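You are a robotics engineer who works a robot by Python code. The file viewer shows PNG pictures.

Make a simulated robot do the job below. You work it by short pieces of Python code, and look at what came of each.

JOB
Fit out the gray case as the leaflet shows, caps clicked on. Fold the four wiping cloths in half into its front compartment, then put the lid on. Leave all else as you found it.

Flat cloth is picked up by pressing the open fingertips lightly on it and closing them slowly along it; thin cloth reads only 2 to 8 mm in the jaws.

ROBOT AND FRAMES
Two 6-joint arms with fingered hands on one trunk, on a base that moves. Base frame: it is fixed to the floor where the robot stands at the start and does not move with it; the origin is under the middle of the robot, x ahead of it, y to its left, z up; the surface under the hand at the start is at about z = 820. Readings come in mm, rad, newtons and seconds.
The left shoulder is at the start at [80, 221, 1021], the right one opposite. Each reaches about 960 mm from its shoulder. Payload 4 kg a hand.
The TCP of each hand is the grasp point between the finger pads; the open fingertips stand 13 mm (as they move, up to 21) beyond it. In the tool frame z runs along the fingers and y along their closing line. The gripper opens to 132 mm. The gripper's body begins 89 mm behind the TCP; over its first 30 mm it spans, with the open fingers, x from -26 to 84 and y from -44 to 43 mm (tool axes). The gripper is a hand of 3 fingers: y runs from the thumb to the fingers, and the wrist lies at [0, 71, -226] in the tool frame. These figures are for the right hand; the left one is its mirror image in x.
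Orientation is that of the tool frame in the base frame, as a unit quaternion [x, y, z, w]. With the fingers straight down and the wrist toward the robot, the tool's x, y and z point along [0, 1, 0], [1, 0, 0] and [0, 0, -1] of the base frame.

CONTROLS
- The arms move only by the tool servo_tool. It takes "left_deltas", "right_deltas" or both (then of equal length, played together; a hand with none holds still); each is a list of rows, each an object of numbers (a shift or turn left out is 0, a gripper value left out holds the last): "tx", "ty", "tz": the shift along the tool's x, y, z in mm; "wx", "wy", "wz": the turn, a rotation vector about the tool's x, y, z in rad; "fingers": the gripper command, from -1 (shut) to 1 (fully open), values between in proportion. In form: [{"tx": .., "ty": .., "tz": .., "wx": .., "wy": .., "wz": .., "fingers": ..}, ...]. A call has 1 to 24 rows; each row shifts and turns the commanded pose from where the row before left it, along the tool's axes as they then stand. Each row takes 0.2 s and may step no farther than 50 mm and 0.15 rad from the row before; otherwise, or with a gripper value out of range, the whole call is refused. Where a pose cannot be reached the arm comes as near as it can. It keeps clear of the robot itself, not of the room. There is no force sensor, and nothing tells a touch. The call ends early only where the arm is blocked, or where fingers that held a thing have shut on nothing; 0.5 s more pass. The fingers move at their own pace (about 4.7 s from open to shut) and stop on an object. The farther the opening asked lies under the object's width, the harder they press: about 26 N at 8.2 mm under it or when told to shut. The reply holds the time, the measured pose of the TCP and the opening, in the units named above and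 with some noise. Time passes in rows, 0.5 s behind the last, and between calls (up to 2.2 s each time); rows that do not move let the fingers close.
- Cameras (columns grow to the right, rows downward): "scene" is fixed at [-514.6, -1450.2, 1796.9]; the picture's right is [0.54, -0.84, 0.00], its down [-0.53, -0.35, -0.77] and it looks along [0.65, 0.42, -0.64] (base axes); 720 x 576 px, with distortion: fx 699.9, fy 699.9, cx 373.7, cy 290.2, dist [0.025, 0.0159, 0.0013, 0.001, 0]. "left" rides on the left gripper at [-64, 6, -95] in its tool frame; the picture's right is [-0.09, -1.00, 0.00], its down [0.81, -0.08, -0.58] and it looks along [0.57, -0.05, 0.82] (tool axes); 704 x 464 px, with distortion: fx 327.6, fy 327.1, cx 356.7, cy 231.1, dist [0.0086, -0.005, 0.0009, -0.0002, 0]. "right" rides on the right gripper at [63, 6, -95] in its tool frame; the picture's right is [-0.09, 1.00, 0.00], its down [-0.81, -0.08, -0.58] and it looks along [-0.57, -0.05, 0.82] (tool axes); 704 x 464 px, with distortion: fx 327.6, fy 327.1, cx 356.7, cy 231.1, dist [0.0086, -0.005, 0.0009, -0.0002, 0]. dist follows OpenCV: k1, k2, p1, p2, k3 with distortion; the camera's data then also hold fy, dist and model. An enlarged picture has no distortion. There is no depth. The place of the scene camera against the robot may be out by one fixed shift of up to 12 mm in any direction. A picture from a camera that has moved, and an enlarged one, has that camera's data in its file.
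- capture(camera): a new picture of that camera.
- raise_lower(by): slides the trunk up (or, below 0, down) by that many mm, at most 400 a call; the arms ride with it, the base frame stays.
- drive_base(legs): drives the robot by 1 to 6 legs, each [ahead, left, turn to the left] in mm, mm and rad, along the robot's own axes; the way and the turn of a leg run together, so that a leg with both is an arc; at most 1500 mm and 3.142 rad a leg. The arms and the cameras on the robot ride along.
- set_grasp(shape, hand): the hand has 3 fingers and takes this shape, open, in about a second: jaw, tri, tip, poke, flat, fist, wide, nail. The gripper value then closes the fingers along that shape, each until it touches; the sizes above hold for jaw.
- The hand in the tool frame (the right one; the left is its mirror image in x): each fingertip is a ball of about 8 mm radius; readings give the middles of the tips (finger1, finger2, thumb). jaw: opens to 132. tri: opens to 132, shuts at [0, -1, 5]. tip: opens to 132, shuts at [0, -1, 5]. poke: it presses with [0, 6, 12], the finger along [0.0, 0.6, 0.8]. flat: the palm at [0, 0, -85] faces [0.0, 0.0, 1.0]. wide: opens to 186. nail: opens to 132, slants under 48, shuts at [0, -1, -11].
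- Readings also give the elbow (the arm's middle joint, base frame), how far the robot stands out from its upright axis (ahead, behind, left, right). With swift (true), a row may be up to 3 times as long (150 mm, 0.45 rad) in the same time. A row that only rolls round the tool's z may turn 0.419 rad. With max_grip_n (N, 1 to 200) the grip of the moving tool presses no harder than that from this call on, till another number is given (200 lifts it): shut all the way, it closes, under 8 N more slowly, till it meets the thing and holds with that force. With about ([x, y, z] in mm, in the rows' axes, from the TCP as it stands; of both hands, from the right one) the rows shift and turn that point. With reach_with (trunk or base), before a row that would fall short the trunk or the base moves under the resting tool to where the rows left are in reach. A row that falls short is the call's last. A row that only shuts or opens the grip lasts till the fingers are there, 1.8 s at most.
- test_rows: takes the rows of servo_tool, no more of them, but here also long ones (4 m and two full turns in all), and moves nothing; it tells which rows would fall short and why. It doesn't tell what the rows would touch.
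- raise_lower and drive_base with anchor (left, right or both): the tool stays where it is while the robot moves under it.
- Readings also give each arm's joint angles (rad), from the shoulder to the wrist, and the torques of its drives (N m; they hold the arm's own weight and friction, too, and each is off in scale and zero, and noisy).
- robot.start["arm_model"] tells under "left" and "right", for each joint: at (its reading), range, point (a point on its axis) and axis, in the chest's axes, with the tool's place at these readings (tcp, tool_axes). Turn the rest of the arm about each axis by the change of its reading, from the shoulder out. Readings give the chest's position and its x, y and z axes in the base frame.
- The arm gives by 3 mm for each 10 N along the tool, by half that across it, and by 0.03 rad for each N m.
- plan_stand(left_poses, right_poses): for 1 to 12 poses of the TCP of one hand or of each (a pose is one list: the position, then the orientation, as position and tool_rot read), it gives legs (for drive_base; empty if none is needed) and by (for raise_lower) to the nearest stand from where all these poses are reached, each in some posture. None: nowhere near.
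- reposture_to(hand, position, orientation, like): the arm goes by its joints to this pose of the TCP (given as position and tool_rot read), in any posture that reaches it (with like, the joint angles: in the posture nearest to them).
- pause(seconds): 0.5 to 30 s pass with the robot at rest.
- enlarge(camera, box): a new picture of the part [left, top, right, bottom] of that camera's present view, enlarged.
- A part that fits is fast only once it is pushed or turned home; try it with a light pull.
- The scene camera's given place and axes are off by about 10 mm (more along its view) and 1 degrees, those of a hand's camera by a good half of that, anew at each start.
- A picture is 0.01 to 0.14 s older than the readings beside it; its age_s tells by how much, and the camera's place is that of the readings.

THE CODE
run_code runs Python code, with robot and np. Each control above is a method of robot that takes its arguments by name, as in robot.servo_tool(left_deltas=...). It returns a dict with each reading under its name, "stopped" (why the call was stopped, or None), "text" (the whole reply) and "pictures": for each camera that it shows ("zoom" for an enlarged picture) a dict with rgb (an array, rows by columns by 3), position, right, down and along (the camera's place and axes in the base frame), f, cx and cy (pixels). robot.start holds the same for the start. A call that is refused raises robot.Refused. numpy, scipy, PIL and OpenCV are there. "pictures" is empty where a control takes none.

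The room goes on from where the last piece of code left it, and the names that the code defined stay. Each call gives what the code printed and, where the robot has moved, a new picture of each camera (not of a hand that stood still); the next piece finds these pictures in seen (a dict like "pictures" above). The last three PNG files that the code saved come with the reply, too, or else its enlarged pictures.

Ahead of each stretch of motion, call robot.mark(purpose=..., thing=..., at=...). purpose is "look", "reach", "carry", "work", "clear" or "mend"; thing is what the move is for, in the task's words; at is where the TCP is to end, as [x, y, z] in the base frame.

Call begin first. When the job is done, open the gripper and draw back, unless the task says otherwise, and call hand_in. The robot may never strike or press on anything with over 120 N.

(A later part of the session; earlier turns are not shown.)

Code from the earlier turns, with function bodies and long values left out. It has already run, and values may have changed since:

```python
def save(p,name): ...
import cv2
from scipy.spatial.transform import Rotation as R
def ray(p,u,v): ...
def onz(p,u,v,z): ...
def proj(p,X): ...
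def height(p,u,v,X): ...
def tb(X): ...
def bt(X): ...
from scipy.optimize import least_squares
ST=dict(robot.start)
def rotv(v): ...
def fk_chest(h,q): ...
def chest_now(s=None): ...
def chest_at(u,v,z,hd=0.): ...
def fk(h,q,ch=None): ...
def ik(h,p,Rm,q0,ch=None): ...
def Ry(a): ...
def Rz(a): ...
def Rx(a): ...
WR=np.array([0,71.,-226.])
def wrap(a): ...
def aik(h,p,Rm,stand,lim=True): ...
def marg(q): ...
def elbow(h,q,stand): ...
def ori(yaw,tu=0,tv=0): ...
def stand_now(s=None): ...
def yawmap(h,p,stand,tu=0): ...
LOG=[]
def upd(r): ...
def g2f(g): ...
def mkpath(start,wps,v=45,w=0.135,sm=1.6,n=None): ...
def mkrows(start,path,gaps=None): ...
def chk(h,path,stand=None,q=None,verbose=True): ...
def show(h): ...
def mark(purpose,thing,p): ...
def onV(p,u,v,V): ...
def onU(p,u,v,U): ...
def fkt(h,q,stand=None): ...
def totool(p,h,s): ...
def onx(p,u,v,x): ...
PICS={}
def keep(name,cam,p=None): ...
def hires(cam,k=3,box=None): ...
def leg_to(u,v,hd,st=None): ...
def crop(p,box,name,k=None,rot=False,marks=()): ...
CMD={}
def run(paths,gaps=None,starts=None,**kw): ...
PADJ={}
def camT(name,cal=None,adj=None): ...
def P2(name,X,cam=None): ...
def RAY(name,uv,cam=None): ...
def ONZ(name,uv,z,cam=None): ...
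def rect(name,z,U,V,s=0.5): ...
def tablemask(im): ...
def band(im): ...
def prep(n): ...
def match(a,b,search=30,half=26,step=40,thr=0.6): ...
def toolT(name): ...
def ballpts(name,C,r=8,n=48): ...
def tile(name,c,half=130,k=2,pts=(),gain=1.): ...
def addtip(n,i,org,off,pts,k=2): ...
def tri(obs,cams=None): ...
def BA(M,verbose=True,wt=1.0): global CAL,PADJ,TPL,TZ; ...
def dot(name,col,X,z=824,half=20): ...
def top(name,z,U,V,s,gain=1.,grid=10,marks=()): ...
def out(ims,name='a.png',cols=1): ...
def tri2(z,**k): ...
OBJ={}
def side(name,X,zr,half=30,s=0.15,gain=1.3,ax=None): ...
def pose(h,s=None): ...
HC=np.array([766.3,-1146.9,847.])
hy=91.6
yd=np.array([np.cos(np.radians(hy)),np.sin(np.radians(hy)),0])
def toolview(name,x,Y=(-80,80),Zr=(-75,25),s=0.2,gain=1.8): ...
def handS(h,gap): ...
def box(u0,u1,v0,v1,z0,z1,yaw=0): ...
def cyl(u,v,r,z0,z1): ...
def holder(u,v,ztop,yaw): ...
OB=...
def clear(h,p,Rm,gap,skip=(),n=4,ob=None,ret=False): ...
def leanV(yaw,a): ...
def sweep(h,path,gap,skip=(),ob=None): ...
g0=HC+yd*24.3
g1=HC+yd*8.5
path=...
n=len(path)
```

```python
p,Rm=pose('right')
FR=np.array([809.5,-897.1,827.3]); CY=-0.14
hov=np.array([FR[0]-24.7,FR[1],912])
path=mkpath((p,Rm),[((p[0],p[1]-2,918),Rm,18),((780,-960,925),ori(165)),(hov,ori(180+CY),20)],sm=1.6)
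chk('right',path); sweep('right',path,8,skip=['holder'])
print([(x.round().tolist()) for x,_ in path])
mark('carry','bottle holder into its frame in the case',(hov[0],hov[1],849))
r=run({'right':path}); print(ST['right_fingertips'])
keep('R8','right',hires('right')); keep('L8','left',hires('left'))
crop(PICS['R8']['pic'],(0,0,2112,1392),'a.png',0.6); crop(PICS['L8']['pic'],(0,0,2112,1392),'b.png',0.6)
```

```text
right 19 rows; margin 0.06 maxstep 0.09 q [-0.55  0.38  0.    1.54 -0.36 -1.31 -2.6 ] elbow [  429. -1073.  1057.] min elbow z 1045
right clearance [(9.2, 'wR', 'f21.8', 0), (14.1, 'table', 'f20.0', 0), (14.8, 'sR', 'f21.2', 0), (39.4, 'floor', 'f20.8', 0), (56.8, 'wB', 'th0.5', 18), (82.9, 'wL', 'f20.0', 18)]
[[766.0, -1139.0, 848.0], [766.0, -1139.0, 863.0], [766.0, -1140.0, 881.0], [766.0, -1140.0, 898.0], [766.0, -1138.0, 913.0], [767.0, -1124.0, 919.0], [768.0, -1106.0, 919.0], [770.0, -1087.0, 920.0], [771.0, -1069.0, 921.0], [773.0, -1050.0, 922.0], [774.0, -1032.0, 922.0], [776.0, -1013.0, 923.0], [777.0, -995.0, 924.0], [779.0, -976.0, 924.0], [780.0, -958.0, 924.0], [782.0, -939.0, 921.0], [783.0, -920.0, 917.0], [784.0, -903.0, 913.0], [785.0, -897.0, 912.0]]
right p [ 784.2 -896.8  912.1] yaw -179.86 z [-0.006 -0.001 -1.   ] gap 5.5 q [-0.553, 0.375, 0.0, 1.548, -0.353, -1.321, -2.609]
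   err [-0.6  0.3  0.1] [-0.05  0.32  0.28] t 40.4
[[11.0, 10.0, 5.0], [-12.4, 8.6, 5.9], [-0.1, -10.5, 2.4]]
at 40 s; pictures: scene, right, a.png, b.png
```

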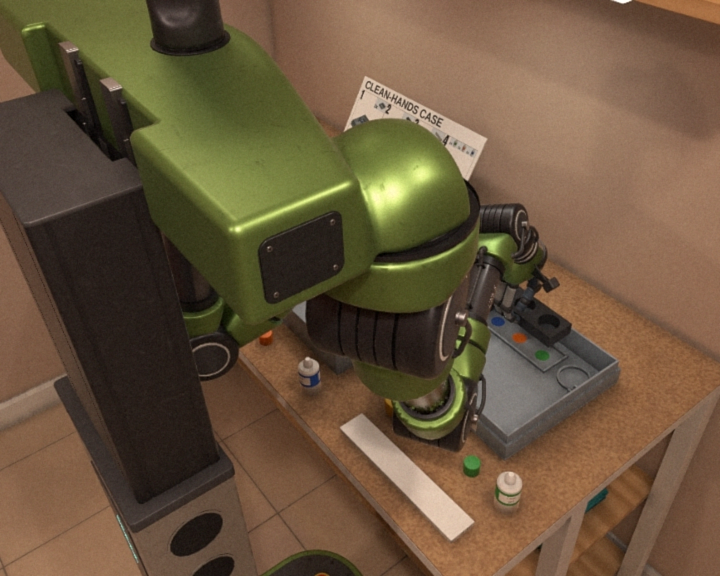

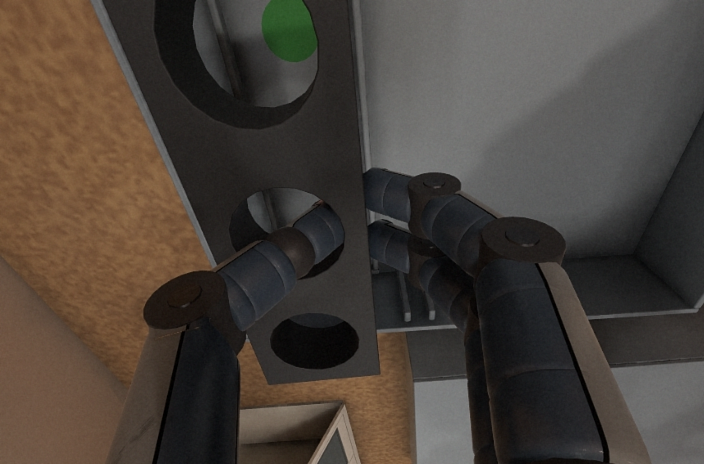

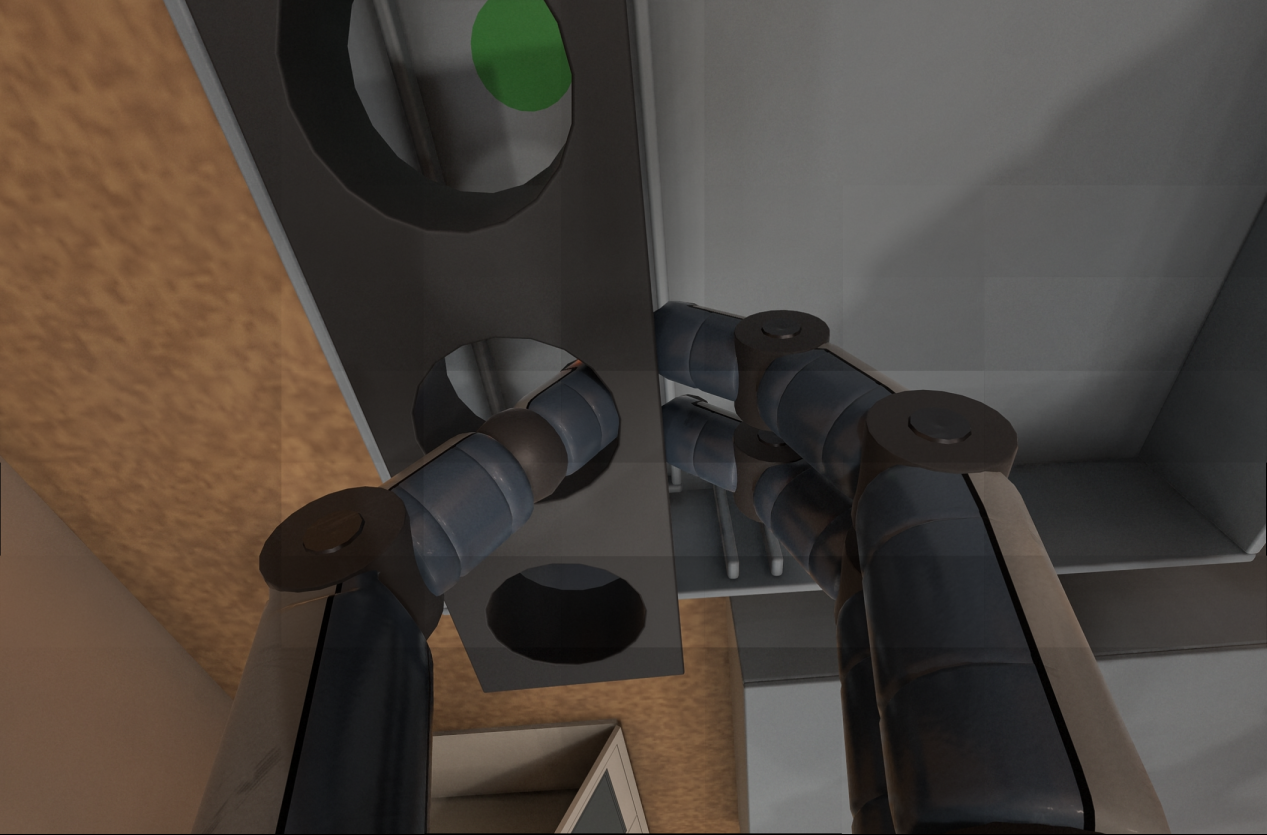

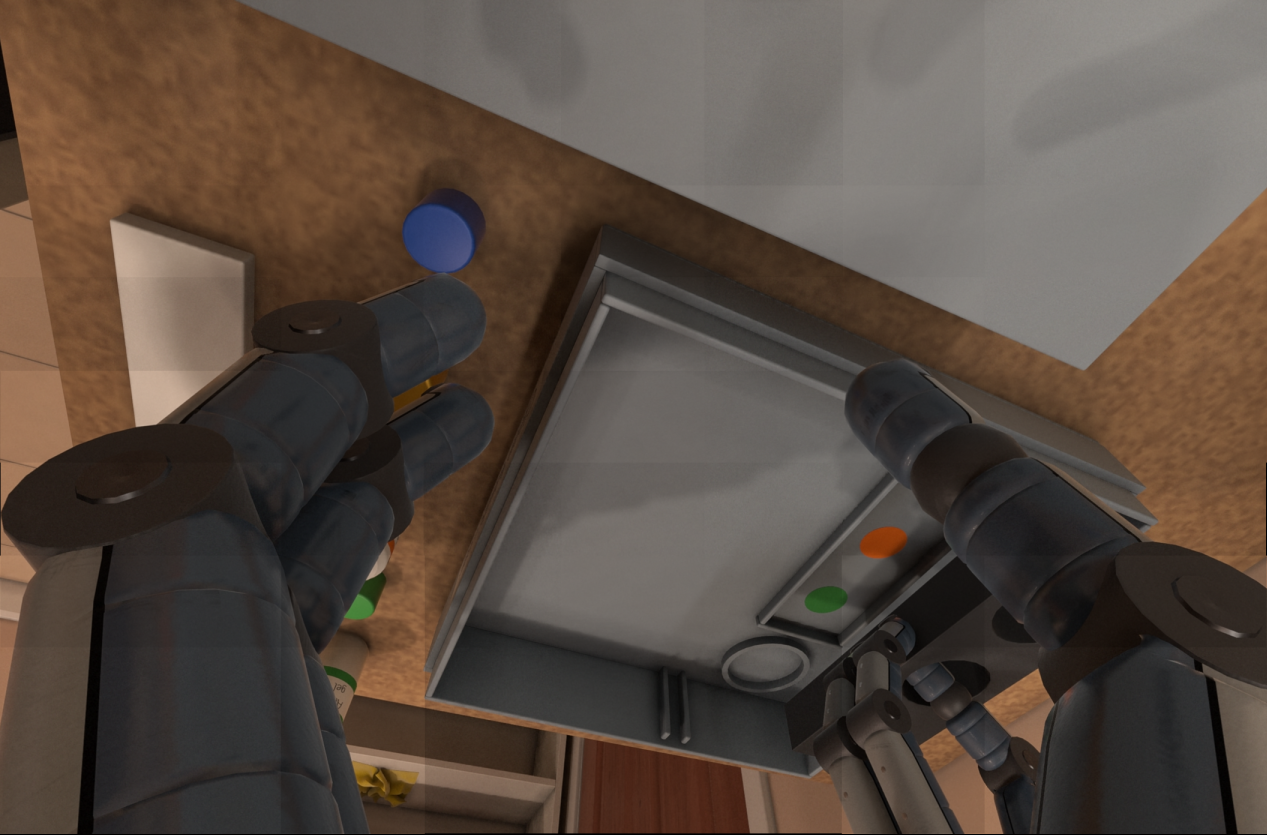

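```python
from scipy.ndimage import map_coordinates
def seg(a,b,n=20,m=0.04):
    a=np.array(a,float); b=np.array(b,float); t=np.linspace(m,1-m,n)[:,None]
    return np.hstack([a+(b-a)*t,np.tile((b-a)/np.linalg.norm(b-a),(n,1))])
def circ(c,r,n=40,a0=0,a1=360):
    t=np.radians(np.linspace(a0,a1,n,endpoint=(a1-a0)<360)); z=0*t
    return np.column_stack([c[0]+r*np.cos(t),c[1]+r*np.sin(t),c[2]+z,-np.sin(t),np.cos(t),z])
def hidden(name,X,pad=2.5):
    e=PICS[name]; hid=np.zeros(len(X),bool)
    if not e['st']: return hid
    t,_=camT(name); d=X-t; D=np.linalg.norm(d,axis=1); d/=D[:,None]
    for h in ('left','right'):
        p,Rm=pose(h,e['st']); Sx,tag=handS(h,e['st'][h+'_finger_gap'])
        if h==e['cam']: Sx=Sx[:-4]
        C=Sx[:,:3]@Rm.T+p-t; al=d@C.T; off=np.sqrt(np.maximum((C**2).sum(1)[None]-al**2,0))
        hid|=((off<Sx[:,3]+pad)&(al>0)&(al<D[:,None]+6)).any(1)
    return hid
GR={}
def gray(name):
    if name not in GR: GR[name]=cv2.GaussianBlur(np.log(np.asarray(PICS[name]['pic']['rgb']).astype(np.float32)+12),(0,0),1.0)
    return GR[name]
def edges(name,X,Tg,rad,thr=0.012):
    u=P2(name,X); t=P2(name,X+Tg*0.5)-u; t/=np.linalg.norm(t,axis=1,keepdims=True)+1e-9; nrm=np.column_stack([-t[:,1],t[:,0]])
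    G=gray(name); s=np.arange(-rad-1,rad+1.01,0.5); prof=0
    for a in (-3,-1.5,0,1.5,3):
        q=u[:,None]+s[None,:,None]*nrm[:,None]+a*t[:,None]
        prof=prof+np.stack([map_coordinates(G[...,c],[q[...,1],q[...,0]],order=1) for c in range(3)],-1)/5
    g=np.linalg.norm(prof[:,2:]-prof[:,:-2],axis=2)/1.73; s=s[1:-1]; i=(g*np.exp(-(s/rad)**2*.5)).argmax(1); k=np.arange(len(u))
    i2=np.clip(i,1,len(s)-2); den=g[k,i2-1]-2*g[k,i2]+g[k,i2+1]; o=s[i2]+np.clip(0.25*(g[k,i2-1]-g[k,i2+1])/np.where(den<0,den,-1),-.5,.5)
    Hh,W=G.shape[:2]; ok=(g[k,i]>thr)&(i==i2)&(u[:,0]>rad+6)&(u[:,0]<W-rad-6)&(u[:,1]>rad+6)&(u[:,1]<Hh-rad-6)&~hidden(name,X)
    return u+o[:,None]*nrm,nrm,ok
def fitpose(views,p,Rm,prior=(20,20,20,.2,.2,.2),rads=(14,8,4,3),pts=(),draw='a.png'):
    """views: {pic:(n,6) model}; pts: (pic,Xobj,uv)"""
    p=np.array(p,float); x=np.zeros(6); prior=np.array(prior,float)
    for rad in rads:
        obs={n:edges(n,m[:,:3]@(rotv(x[3:])@Rm).T+p+x[:3],m[:,3:]@(rotv(x[3:])@Rm).T,rad) for n,m in views.items()} if rad else {}
        def f(x):
            A=rotv(x[3:])@Rm; r_=[x/prior]
            for n,(u,nr,ok) in obs.items(): r_.append((((P2(n,views[n][:,:3]@A.T+p+x[:3])-u)*nr).sum(1))[ok])
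            for n,X,uv in pts: r_.append((P2(n,A@np.array(X,float)+p+x[:3])-uv)*(.7 if rad else 1))
            return np.concatenate(r_)
        s=least_squares(f,x,loss='cauchy' if rad else 'linear',f_scale=max(1.,rad/3),x_scale=[1,1,1,.01,.01,.01]); x=s.x
    A=rotv(x[3:])@Rm; sd=np.sqrt(np.diag(np.linalg.inv(s.jac.T@s.jac)))
    print('pose',(p+x[:3]).round(2),'turn',np.degrees(x[3:]).round(2),'sd',sd[:3].round(2),np.degrees(sd[3:]).round(2),'n',len(s.fun)-6,'med',np.median(np.abs(s.fun[6:])).round(2))
    if draw:
        ims=[]
        for n,m in views.items():
            u=P2(n,m[:,:3]@A.T+p+x[:3]); im=np.clip(np.asarray(PICS[n]['pic']['rgb'])*1.5,0,255).astype(np.uint8); ok=obs[n][2]
            for q,o in zip(u,ok):
                if abs(q).max()<5000: cv2.circle(im,(int(q[0]*8),int(q[1]*8)),16,(255,0,0) if o else (0,128,255),-1,cv2.LINE_AA,3)
            l,t=np.maximum(u[ok].min(0)-60,0).astype(int); r_,b=(u[ok].max(0)+60).astype(int); im=im[t:b,l:r_]; k=min(900/im.shape[0],1400/len(views)/im.shape[1],2)
            ims.append(cv2.resize(im,None,fx=k,fy=k,interpolation=cv2.INTER_AREA))
        out(ims,draw,len(ims))
    return p+x[:3],A
HM=np.vstack([seg((29,-90,0),(29,90,0),40),seg((-29,-90,0),(-29,90,0),40),seg((-29,90,0),(29,90,0),12),seg((-29,-90,0),(29,-90,0),12)]+[circ((0,k,0),20.4) for k in (-60,0,60)])
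ph,Rh=fitpose({'R8':HM},(809,-897,918),Ry(-0.05),rads=(0,14,8,4,3),pts=[('R8',(29,90,0),np.array([483,691])/.6),('R8',(-29,90,0),np.array([684,673])/.6)])
print(np.degrees(R.from_matrix(Rh).as_rotvec()))
out([top('R8',881,(565,880),(-1095,-780),0.45,1.6,20),top('R8',876.6,(735,785),(-835,-785),0.15,1.8,5),top('R8',828,(780,840),(-990,-930),0.15,1.8,5)],'b.png',3)
```

```text
pose [ 808.99 -897.02  917.56] turn [ 0.58  1.05 -0.18] sd [0.02 0.04 0.06] [0.04 0.13 0.02] n 165 med 0.41
[ 0.573 -1.817 -0.191]
at 40 s; pictures: a.png
```

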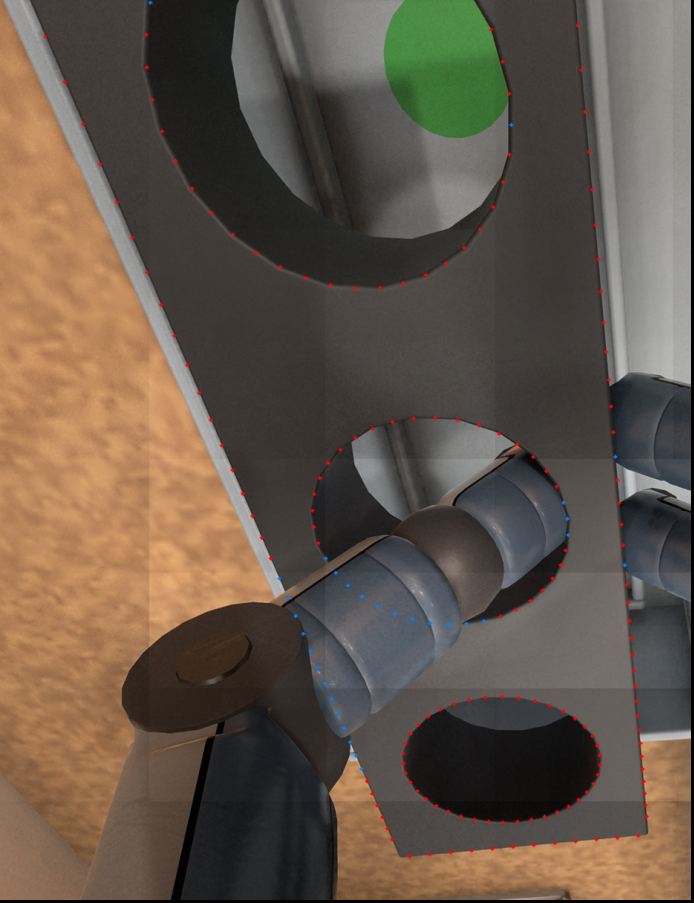

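```python
out([top('R8',881,(565,880),(-1095,-780),0.45,1.6,20),top('R8',876.6,(735,785),(-835,-785),0.15,1.8,5),top('R8',828,(780,840),(-990,-930),0.15,1.8,5)],'b.png',3)
print(toolT('R8')[0],pose('right')[0])
```

```text
[ 784.253 -896.985  911.971] [ 784.164 -896.818  912.104]
at 40 s; pictures: none, as the robot has not moved
```

View /workdir/runs/start0/b.png

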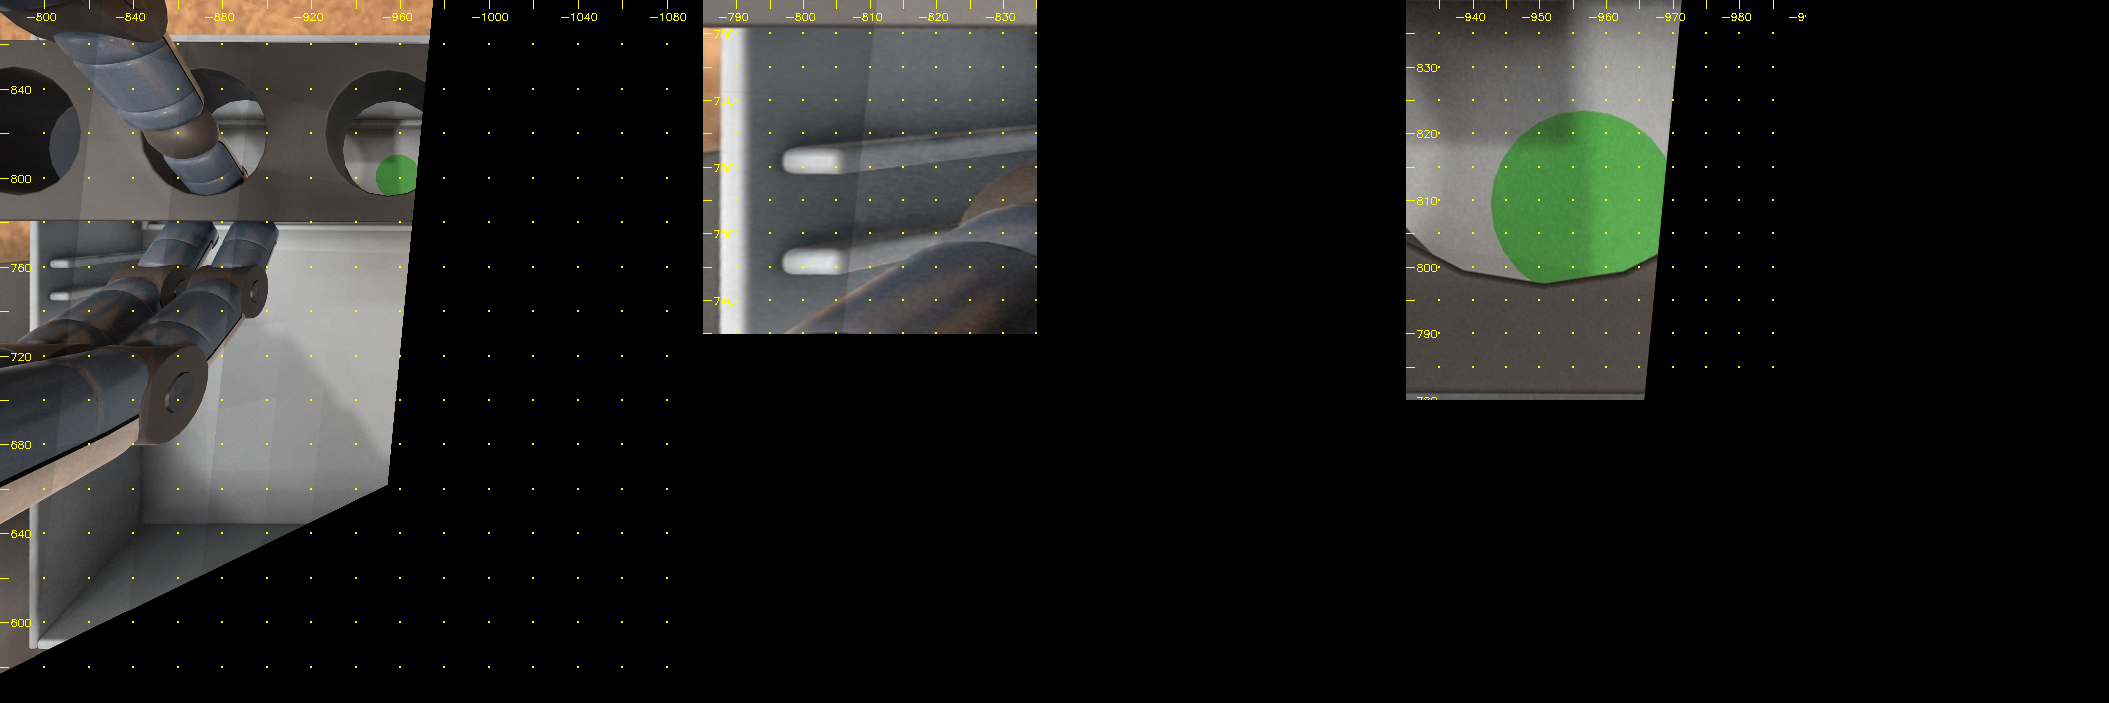

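```python
def tool_for(grasp,po,Ro):
    gp,gR=grasp; Rt=Ro@gR.T; return np.array(po,float)-Rt@gp,Rt
def in_tool(name,po,Ro):
    p,Rm=toolT(name); return Rm.T@(po-p),Rm.T@Ro
GH=in_tool('R8',ph,Rh)
seat=tool_for(GH,(809.5,-897.0,853.3),Rz(np.radians(CY))); print(seat[0])
path=mkpath(pose('right'),[(seat[0]+[0,0,40],seat[1],12),(seat[0]+[0,0,11],seat[1],10)],w=0.02)
chk('right',path); sweep('right',path+[seat],8,skip=['holder'])
r=run({'right':path})
keep('R9','right',hires('right'))
p,Rm=toolT('R9'); ph,Rh=fitpose({'R9':HM},p+Rm@GH[0],Rm@GH[1],rads=(8,4,3),draw=None); print(np.degrees(R.from_matrix(Rh).as_rotvec()))
out([top('R9',876.6,(735,785),(-835,-785),0.15,1.8,5),top('R9',828,(780,840),(-990,-930),0.15,1.8,5)],'b.png',2)
```

```text
[ 784.594 -897.034  848.496]
right 7 rows; margin 0.39 maxstep 0.03 q [-0.55  0.37  0.    1.4  -0.36 -1.21 -2.57] elbow [  429. -1073.  1057.] min elbow z 1057
right clearance [(7.7, 'floor', 'th0.0', 7), (14.0, 'table', 'th0.0', 7), (20.8, 'wB', 'th2.0', 7), (77.3, 'wL', 'f21.7', 7), (82.6, 'sL', 'f20.8', 7), (111.2, 'wR', 'cam', 7)]
right p [ 785.5 -896.8  859.7] yaw -179.80 z [-0.031 -0.01  -0.999] gap 5.5 q [-0.55, 0.372, 0.0, 1.405, -0.36, -1.208, -2.567]
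   err [0.9 0.3 0.2] [ 0.09 -0.29  0.01] t 42.2
pose [ 810.39 -896.78  864.59] turn [ 0.03  0.   -0.  ] sd [0.02 0.04 0.06] [0.04 0.13 0.02] n 163 med 0.38
[ 0.051 -0.321 -0.192]
at 42 s; pictures: scene, right, b.png
```

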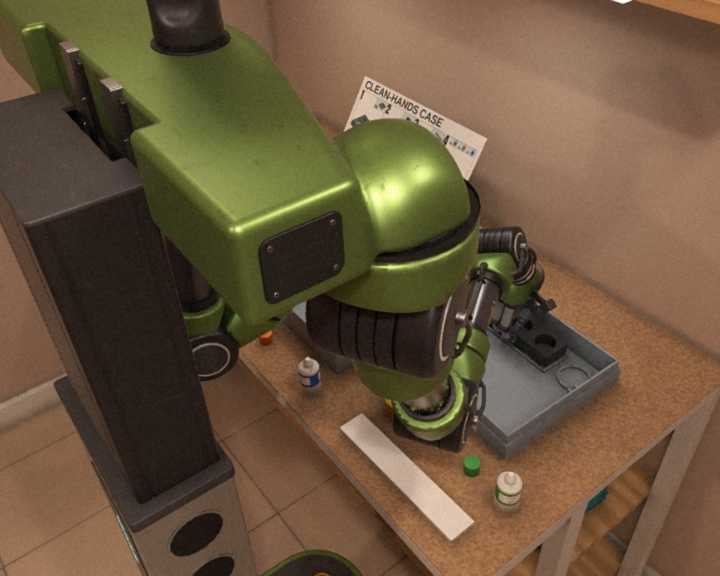

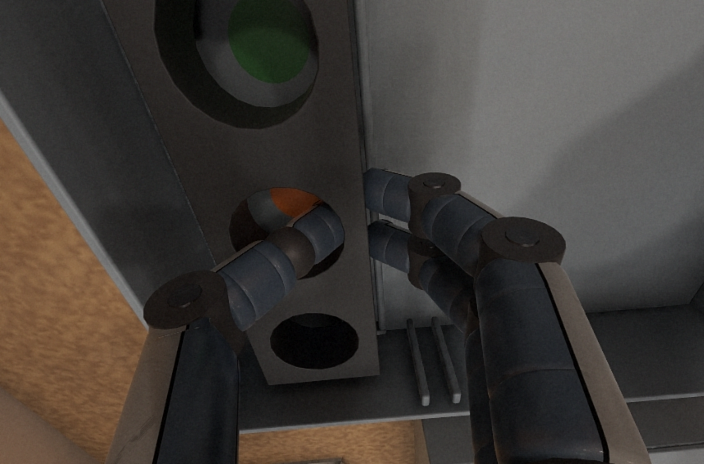

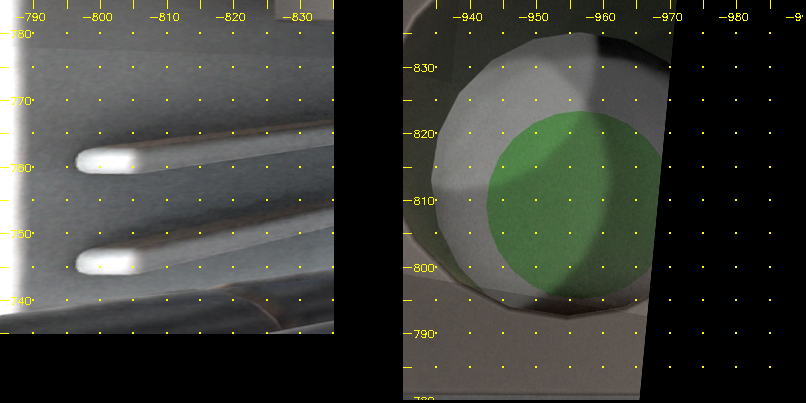

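```python
p,Rm=pose('right')
path=[(p+np.array([-0.8,-0.1,dz]),Rm) for dz in (-1,-3,-6,-9,-11.5,-13.5,-15)]
mark('work','press the bottle holder home',path[-1][0])
r=run({'right':path}); print(ST['right_fingertips'],ST['right_joint torques'],LOG[-2]['right_joint torques'])
keep('R10','right',hires('right'))
p,Rm=toolT('R10'); ph,Rh=fitpose({'R10':HM},p+Rm@GH[0],Rm@GH[1],rads=(14,8,4,3),draw=None); print(np.degrees(R.from_matrix(Rh).as_rotvec()))
keep('L10','left',hires('left')); crop(PICS['L10']['pic'],(1150,700,1800,1300),'a.png',1.5)
```

```text
right p [ 784.4 -897.1  848.8] yaw -179.80 z [-0.029 -0.009 -1.   ] gap 5.5 q [-0.548, 0.368, 0.0, 1.375, -0.363, -1.176, -2.555]
   err [-0.4 -0.2  4.1] [ 0.03 -0.16  0.  ] t 43.9
[[11.9, 10.1, 5.0], [-12.4, 8.6, 5.9], [-0.1, -10.5, 2.4]] [-0.02, 14.48, 1.24, 4.25, 0.09, 0.72, 0.13] [-0.36, 17.75, 1.2, 7.94, -0.24, 0.51, 0.04]
pose [ 809.07 -897.15  853.98] turn [-0.17  0.54  0.03] sd [0.03 0.05 0.07] [0.04 0.14 0.03] n 164 med 0.6
[-0.1   0.09 -0.14]
at 44 s; pictures: scene, right, a.png
```

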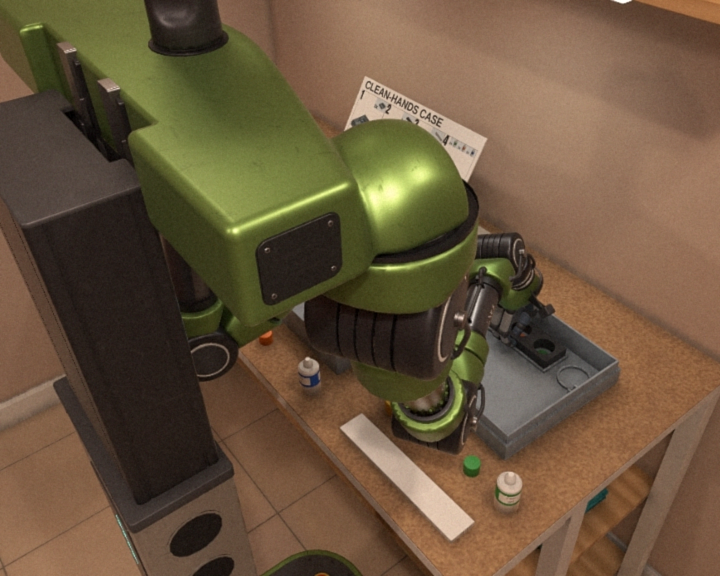

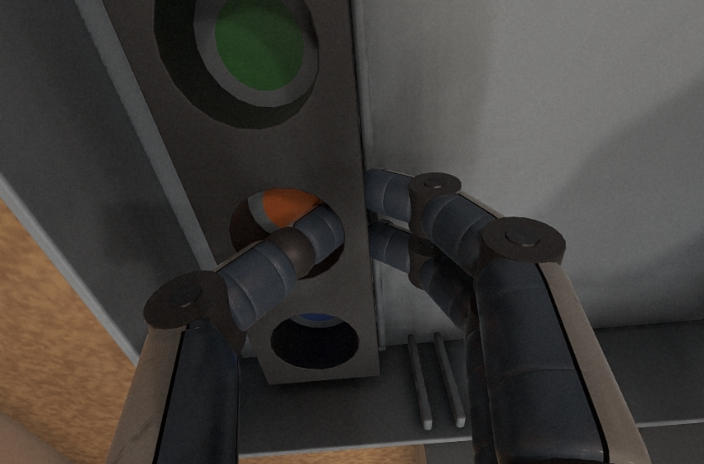

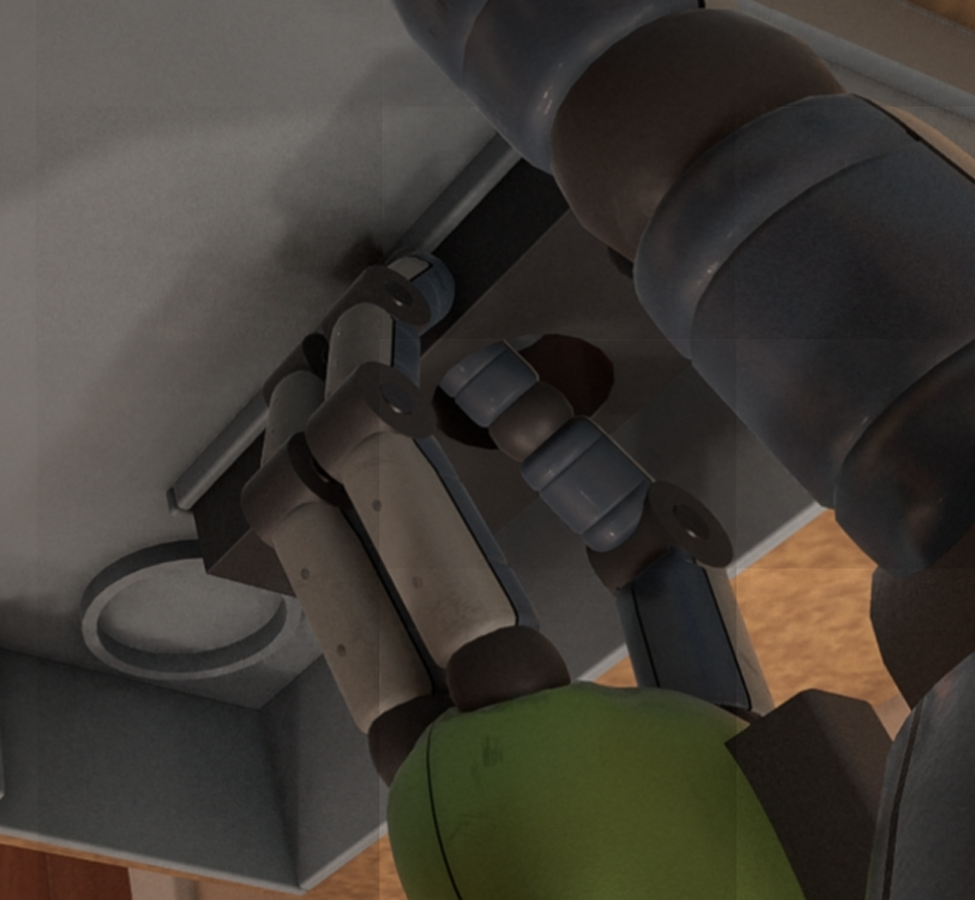

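```python
PADJ['L10']=PADJ['L5']; PADJ['L8']=PADJ['L5']
print(dot('L8','g',(809.6,-957),828.)[0],dot('L5','g',(809.6,-957),828.)[0])
HM2=np.vstack([seg((-29,-90,0),(-29,90,0),60),seg((-29,-90,0),(29,-90,0),20),seg((-29,-90,0),(-29,-90,-17),8),circ((0,0,0),20.4)])
ph2,Rh2=fitpose({'L10':HM2},ph,Rh,prior=(.3,.3,3,.002,.002,.002),rads=(6,4,3))
# floor height from the wall/floor and ring/floor lines in two views
out([top(n,827.3,(770,870),(-1085,-985),0.2,2.0) for n in ('L5','R5','R3')],'b.png',3)
```

```text
[1376.242  999.432] [1378.092  998.376]
pose [ 809.13 -897.74  854.19] turn [ 0.42 -0.01  0.34] sd [0.31 0.26 0.29] [0.15 0.11 0.19] n 54 med 0.25
at 44 s; pictures: a.png, b.png
```

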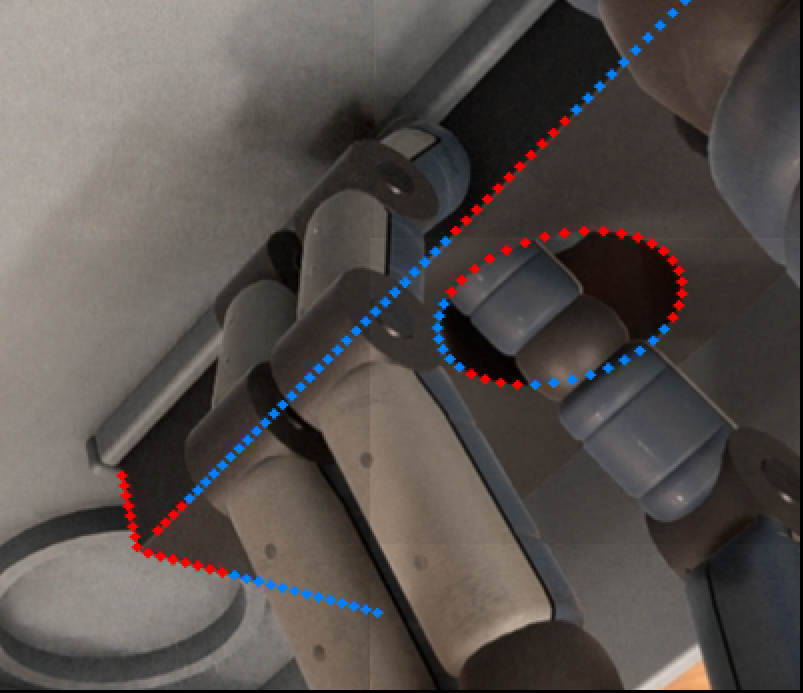

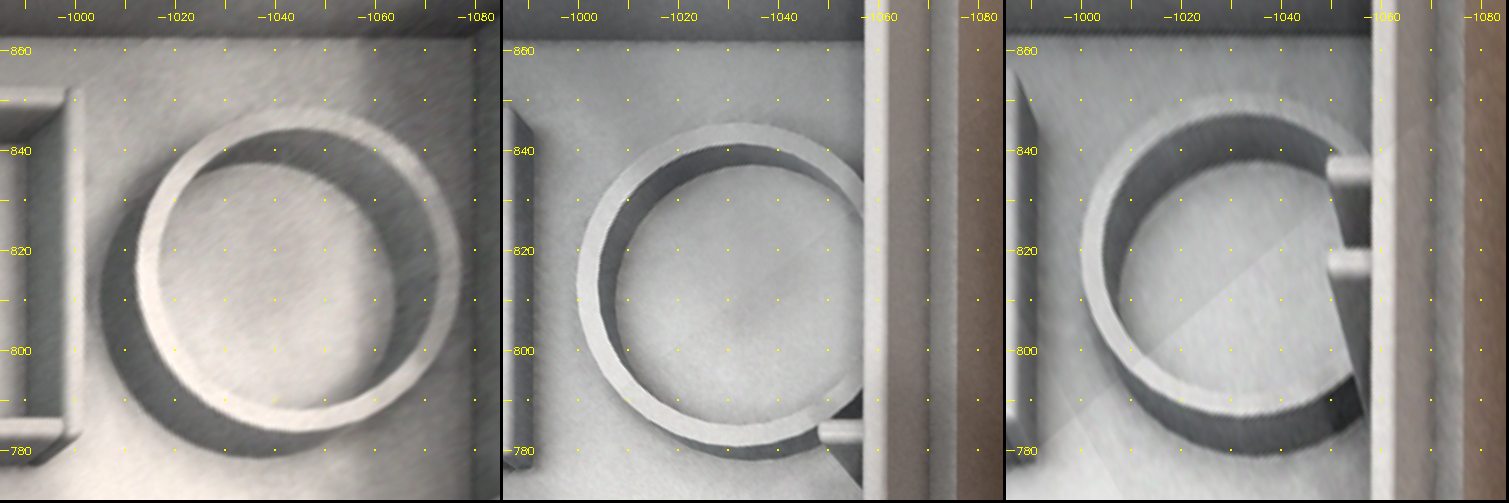

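```python
def rel(h,steps,gaps=None,**kw):
    """steps: cumulative offsets (table frame) from the commanded pose"""
    c=CMD[h]; path=[(c[0]+np.array(s,float),c[1]) for s in steps]
    return run({h:path},{h:gaps} if gaps is not None else None,{h:c},**kw)
mark('work','press the bottle holder home and try it',CMD['right'][0]+[0,0,6.5])
r=rel('right',[(0,0,-2),(0,0,-3.5),(0,0,-3.5),(0,0,-3.5),(0,0,0),(0,0,4),(0,0,6.5)]); print(ST['right_fingertips'],ST['right_joint torques'])
keep('R11','right',hires('right'))
p,Rm=toolT('R11'); ph,Rh=fitpose({'R11':HM},p+Rm@GH[0],Rm@GH[1],rads=(14,8,4,3),draw=None); print(np.degrees(R.from_matrix(Rh).as_rotvec()))
```

```text
right p [ 784.5 -897.2  850.7] yaw -179.80 z [-0.031 -0.01  -0.999] gap 5.8 q [-0.55, 0.367, 0.0, 1.386, -0.363, -1.185, -2.557]
   err [-0.2 -0.4 -0.5] [0. 0. 0.] t 46.3
[[11.9, 10.1, 5.0], [-12.4, 8.6, 5.9], [-0.1, -10.5, 2.4]] [-0.04, 18.48, 1.29, 7.75, -0.13, 0.51, -0.03]
pose [ 809.31 -897.38  855.67] turn [ 0.14 -0.12 -0.12] sd [0.03 0.05 0.07] [0.04 0.14 0.03] n 163 med 0.55
[ 0.159 -0.445 -0.302]
at 46 s; pictures: scene, 289_zoom.png, 290_zoom.png, 291_zoom.png
```

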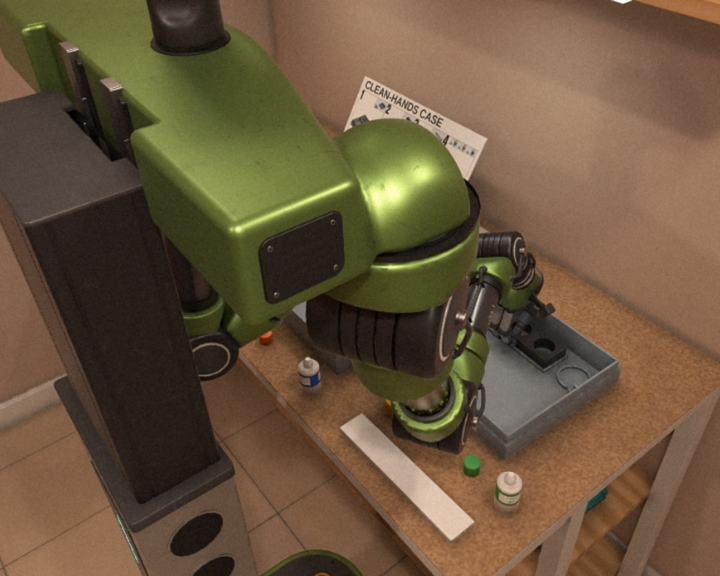

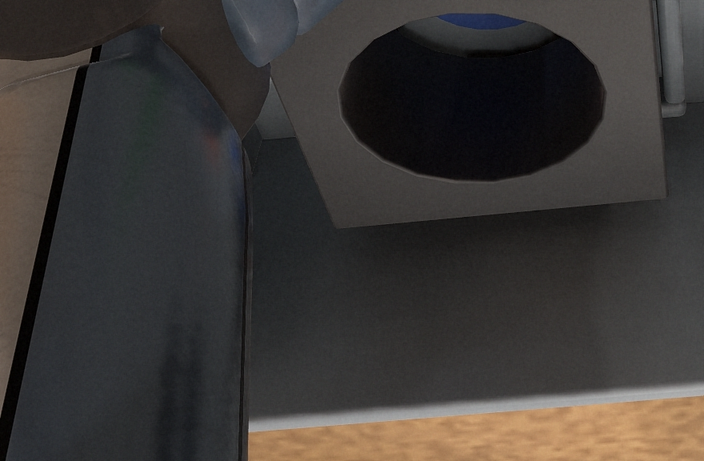

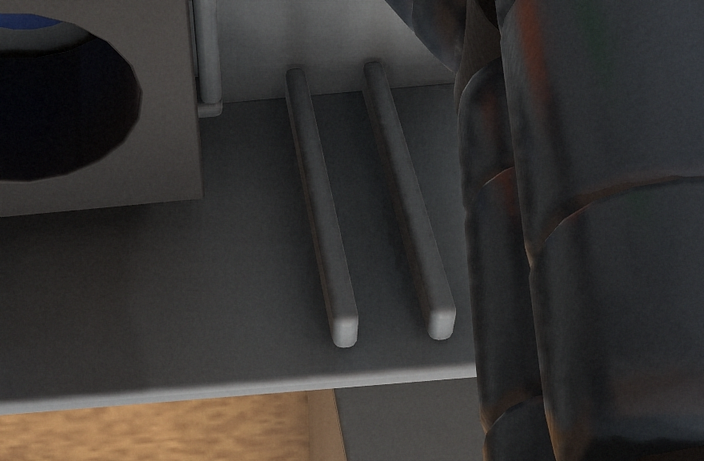

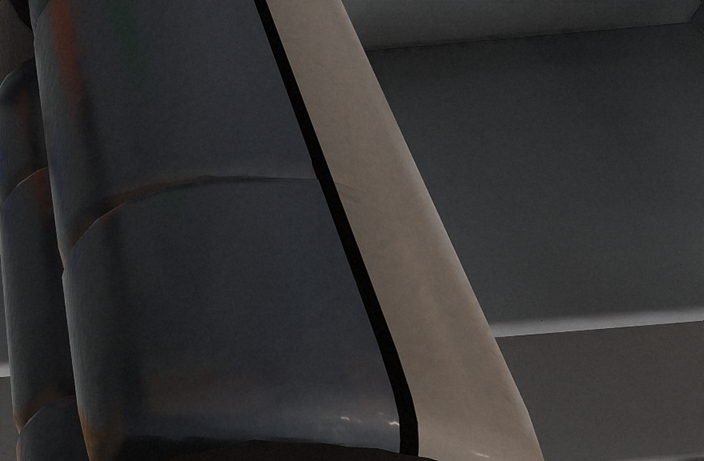

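```python
OB['holder']=holder(809.3,-897.2,854,90)
def body(h,p,Rm,gap,stand=None):
    stand=stand or stand_now(); Sx,tag=handS(h,gap); A=np.column_stack([Sx[:,:3]@Rm.T+p,Sx[:,3]])
    qs=aik(h,p,Rm,stand,False)
    if qs:
        e=elbow(h,qs[0],stand); w=p+Rm@WR; sh=np.array(stand[:3])+Rz(stand[3])@np.array([77.4,221 if h=='left' else -221,0])
        ex=[np.r_[e+(w-e)*t,52] for t in np.linspace(.15,.85,6)]+[np.r_[e,66]]+[np.r_[e+(sh-e)*t,58] for t in np.linspace(.15,.85,6)]
        A=np.vstack([A,ex]); tag=tag+['fore']*6+['elbow']+['upper']*6
    return A,tag
def mutual(pl,pr,gl,gr,stand=None):
    n=max(len(pl),len(pr)); best=(1e9,)
    for i in range(n):
        A,ta=body('left',*pl[min(i,len(pl)-1)],gl,stand); B,tb_=body('right',*pr[min(i,len(pr)-1)],gr,stand)
        D=np.linalg.norm(A[:,None,:3]-B[None,:,:3],axis=2)-A[:,None,3]-B[None,:,3]; a,b=np.unravel_index(D.argmin(),D.shape)
        if D[a,b]<best[0]: best=(round(float(D[a,b]),1),ta[a],tb_[b],i)
    print('mutual',best)
DC=np.array([431.7,-1002.3,826.2]); dyaw=182.52; RLg=ori(dyaw)
gl=DC-RLg[:,0]*55; gl[2]=834.0
print(gl,aik('left',gl,RLg,stand_now()),clear('left',gl,RLg,62))
for U_,z_ in ((620,950),(650,940),(680,940)):
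  for a in (40,45,50):
    RLh=ori(-90,0,-a); RRh=ori(90,0,90-a); pl=np.array([U_,-935,z_]); dc=pl+RLh@np.array([55,0,7.8]); pr=dc+RLh[:,1]*12+RLh[:,0]*5
    print(U_,a,[x.round(2) for x in aik('left',pl,RLh,stand_now()) if x[5]<0],[x.round(2) for x in aik('right',pr,RRh,stand_now()) if x[5]<0],end=' '); mutual([(pl,RLh)],[(pr,RRh)],49,28)
```

```text
[ 429.282 -947.353  834.   ] [array([-1.248, -0.376,  0.   ,  2.146, -0.669, -1.548, -1.912]), array([-1.248, -0.376,  0.   ,  2.146,  2.473,  1.548,  1.23 ])] [(0.0, 'table', 'f10.0'), (14.8, 'ob', 'th2.0'), (25.0, 'obn', 'th2.0'), (32.7, 'tin', 'th1.2')]
620 40 [] [] mutual (16.8, 'f11.8', 'f11.8', 0)
620 45 [] [] mutual (16.8, 'f11.8', 'f11.8', 0)
620 50 [] [] mutual (16.8, 'f11.8', 'f11.8', 0)
650 40 [] [array([-0.2 ,  0.2 ,  0.  ,  1.81,  0.18, -1.96, -1.3 ])] mutual (16.8, 'f11.8', 'f11.8', 0)
650 45 [] [] mutual (16.8, 'f11.8', 'f11.8', 0)
650 50 [array([-0.23,  0.05,  0.  ,  1.99,  0.18, -1.99, -1.26])] [] mutual (16.8, 'f11.8', 'f11.8', 0)
680 40 [] [array([-0.19,  0.27,  0.  ,  1.71,  0.18, -1.94, -1.31])] mutual (16.8, 'f11.8', 'f11.8', 0)
680 45 [] [array([-0.23,  0.29,  0.  ,  1.71,  0.09, -1.98, -1.31])] mutual (16.8, 'f11.8', 'f11.8', 0)
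680 50 [array([-0.21,  0.12,  0.  ,  1.9 ,  0.18, -1.98, -1.28])] [] mutual (16.8, 'f11.8', 'f11.8', 0)
at 46 s; pictures: none, as the robot has not moved
```

```python
sn=stand_now(); res=[]
def nsol(h,p,Rm,stand=None):
    qs=[x for x in aik(h,p,Rm,stand or stand_now(),False) if x[5]<0]
    return qs[0] if qs else None
for U_ in (580,620,660):
 for V_ in (-970,-935,-900):
  for z_ in (950,):
   for a in (35,45,55):
    for pit in (0,10,20,30):
     for yw in (0,15,30):
      G=Rz(np.radians(yw))@Ry(-np.radians(pit))
      RLh=G@ori(-90,0,-a); RRh=G@ori(90,0,90-a); pl=np.array([U_,V_,z_]); dc=pl+RLh@np.array([55,0,7.8]); pr=dc+RLh[:,1]*12+RLh[:,0]*5
      a1,a2=nsol('left',pl,RLh),nsol('right',pr,RRh)
      if a1 is None or a2 is None: continue
      res.append((round(min(marg(a1),marg(a2)),2),U_,V_,a,pit,yw,a1.round(2).tolist(),a2.round(2).tolist()))
for pit in (10,20,30):
  for yw in (0,15,30):
    print(sorted([x for x in res if x[4]==pit and x[5]==yw])[-1])
```

```text
(np.float64(0.09), 660, -900, 45, 10, 0, [-0.2, -0.01, 0.0, 2.11, 0.05, -1.91, -1.36], [-0.34, 0.19, 0.0, 1.9, 0.02, -1.9, -1.23])
(np.float64(0.1), 660, -900, 45, 10, 15, [-0.25, -0.07, 0.0, 2.18, -0.01, -1.91, -1.07], [-0.33, 0.27, 0.0, 1.79, 0.08, -1.88, -1.48])
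(np.float64(0.11), 660, -900, 55, 10, 30, [-0.25, -0.2, 0.0, 2.23, 0.07, -1.73, -0.8], [-0.43, 0.35, 0.0, 1.74, -0.08, -1.9, -1.69])
(np.float64(0.24), 660, -900, 45, 20, 0, [-0.22, -0.11, 0.0, 2.19, 0.01, -1.72, -1.36], [-0.37, 0.1, 0.0, 2.02, -0.05, -1.77, -1.23])
(np.float64(0.26), 660, -900, 45, 20, 15, [-0.31, -0.16, 0.0, 2.24, -0.12, -1.73, -1.05], [-0.34, 0.18, 0.0, 1.92, 0.06, -1.75, -1.49])
(np.float64(0.23), 660, -900, 55, 20, 30, [-0.33, -0.27, 0.0, 2.26, -0.08, -1.57, -0.78], [-0.42, 0.25, 0.0, 1.88, -0.06, -1.77, -1.68])
(np.float64(0.39), 660, -970, 45, 30, 0, [-0.47, -0.15, 0.0, 2.17, -0.15, -1.52, -1.15], [-0.21, -0.05, 0.0, 2.17, -0.02, -1.6, -1.39])
(np.float64(0.38), 660, -970, 45, 30, 15, [-0.6, -0.16, 0.0, 2.19, -0.33, -1.6, -0.81], [-0.17, 0.03, 0.0, 2.09, 0.13, -1.6, -1.65])
(np.float64(0.37), 660, -970, 55, 30, 30, [-0.65, -0.23, 0.0, 2.19, -0.35, -1.49, -0.53], [-0.24, 0.09, 0.0, 2.07, 0.05, -1.63, -1.81])
at 46 s; pictures: none, as the robot has not moved
```

```python
G=Rz(np.radians(15))@Ry(-np.radians(20)); RLh=G@ori(-90,0,-45); RRh=G@ori(90,0,45); plh=np.array([660,-910,965.])
dch=plh+RLh@np.array([55,0,7.8]); prh=dch+RLh[:,1]*12+RLh[:,0]*5
wait=prh-RRh[:,2]*100
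c=CMD['right']
pr1=[(c[0]+[0,0,-2.6],c[1])]*2
pr2=mkpath(pr1[-1],[(c[0]+[0,0,62],c[1],18),(wait,RRh)],sm=1.5)
pR=pr1+pr2; gR=[None,17]+[17]*4+[30]*(len(pr2)-4)
sl=CMD['left'][0]; 
def now(h): return pose(h)
pl2=mkpath(pose('left'),[((470,-900,965),ori(-172),30),(gl+[0,0,85],RLg,25),(gl+[0,0,12],RLg,22),(gl,RLg,7)],sm=1.5)
pL=[pose('left')]*(24-len(pl2))+pl2
print(len(pR),len(pL),len(pl2)); chk('right',pR); chk('left',pL); sweep('right',pR[2:],17); sweep('left',pL,62); mutual(pL,pR,62,30)
print(robot.test_rows(left_deltas=mkrows(pose('left'),pL),right_deltas=mkrows(c,pR+[pR[-1]]*(24-len(pR))))['text'])
```

```text
18 24 16
right 18 rows; margin -0.01 maxstep 0.11 q [-0.14  0.24  0.    2.12  0.14 -2.02 -1.62] elbow [  406. -1146.  1036.] min elbow z 1036
left 24 rows; margin 0.05 maxstep 0.13 q [-1.25 -0.38  0.    2.15 -0.67 -1.55 -1.91] elbow [ 250. -626. 1028.] min elbow z 1016
right clearance [(4.2, 'holder', 'f10.0', 0), (13.5, 'floor', 'th0.0', 0), (19.8, 'table', 'th0.0', 0), (21.9, 'wB', 'th2.0', 0), (77.6, 'wL', 'f21.5', 0), (82.7, 'sL', 'f20.7', 0)]
left clearance [(0.0, 'table', 'f10.0', 23), (14.8, 'ob', 'th2.0', 22), (24.8, 'obn', 'th2.0', 21), (32.7, 'tin', 'th1.2', 23), (79.6, 'wF', 'th0.0', 11), (80.6, 'wL', 'th0.0', 10)]
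mutual (76.5, 'palm', 'wrist', 4)
every row is in reach
left fingertips at the last pose, as now bent (base frame): [[51.0, -1010.0, 829.0], [44.0, -1033.0, 829.0], [131.0, -1047.0, 830.0]]
right fingertips at the last pose, as now bent (base frame): [[333.0, -1153.0, 1054.0], [356.0, -1156.0, 1062.0], [347.0, -1170.0, 1046.0]]
at 46 s; pictures: scene
```

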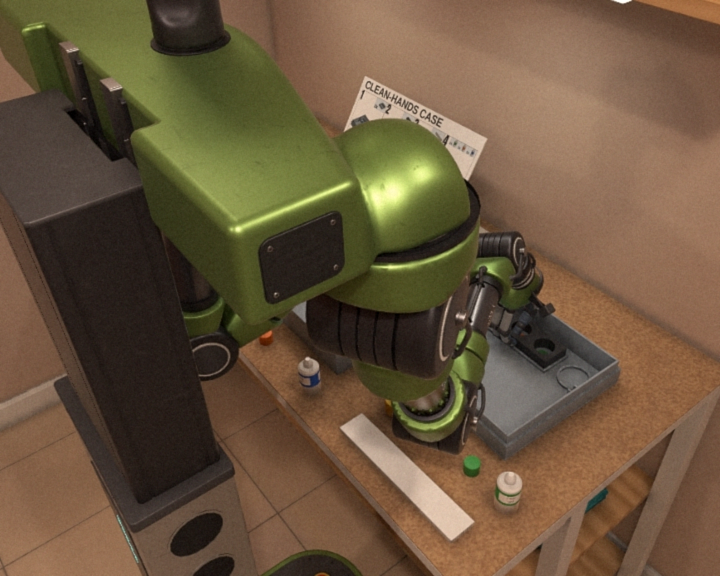

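```python
wait=np.array([735,-1050,1000.])
pr2=mkpath(pr1[-1],[(c[0]+[0,0,62],c[1],18),(wait,RRh)],sm=1.5)
pR=pr1+pr2; gR=[None,17]+[17]*4+[30]*(len(pr2)-4)
chk('right',pR); sweep('right',pR[2:],17); mutual(pL,pR,62,30)
mark('reach','divider',gl)
r=run({'left':pL,'right':pR},{'left':[None]*9+[62]*15,'right':gR},{'right':c})
print(ST['left_fingertips'],ST['left_joint torques'])
keep('L12','left',hires('left')); keep('R12','right',hires('right'))
out([top('L12',831,(385,475),(-1160,-845),0.25,1.2)],'a.png')
```

```text
right 18 rows; margin 0.14 maxstep 0.08 q [ 0.03  0.2   0.    1.99  0.19 -1.86 -1.79] elbow [  393. -1167.  1031.] min elbow z 1031
right clearance [(4.2, 'holder', 'f10.0', 0), (13.5, 'floor', 'th0.0', 0), (19.8, 'table', 'th0.0', 0), (21.9, 'wB', 'th2.0', 0), (77.6, 'wL', 'f21.5', 0), (82.7, 'sL', 'f20.7', 0)]
mutual (76.5, 'palm', 'wrist', 4)
left p [ 428.6 -948.3  834.7] yaw -177.41 z [ 0.  0. -1.] gap 62.4 q [-1.257, -0.379, 0.0, 2.152, -0.67, -1.557, -1.906]
   err [-0.7 -0.9  0.7] [0.   0.   0.07] t 53.0
right p [  734.4 -1050.9  1000.1] yaw 123.92 z [ 0.051  0.744 -0.666] gap 28.7 q [0.026, 0.195, 0.0, 1.993, 0.188, -1.869, -1.789]
   err [-0.6 -0.9  0.1] [-0.15 -0.1   0.04] t 53.0
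[[-12.6, 39.3, 4.9], [12.1, 39.5, 4.3], [-0.6, -39.8, 4.5]] [0.02, -0.06, -0.38, 7.81, -0.39, -0.16, -0.32]
at 53 s; pictures: scene, right, left, a.png
```

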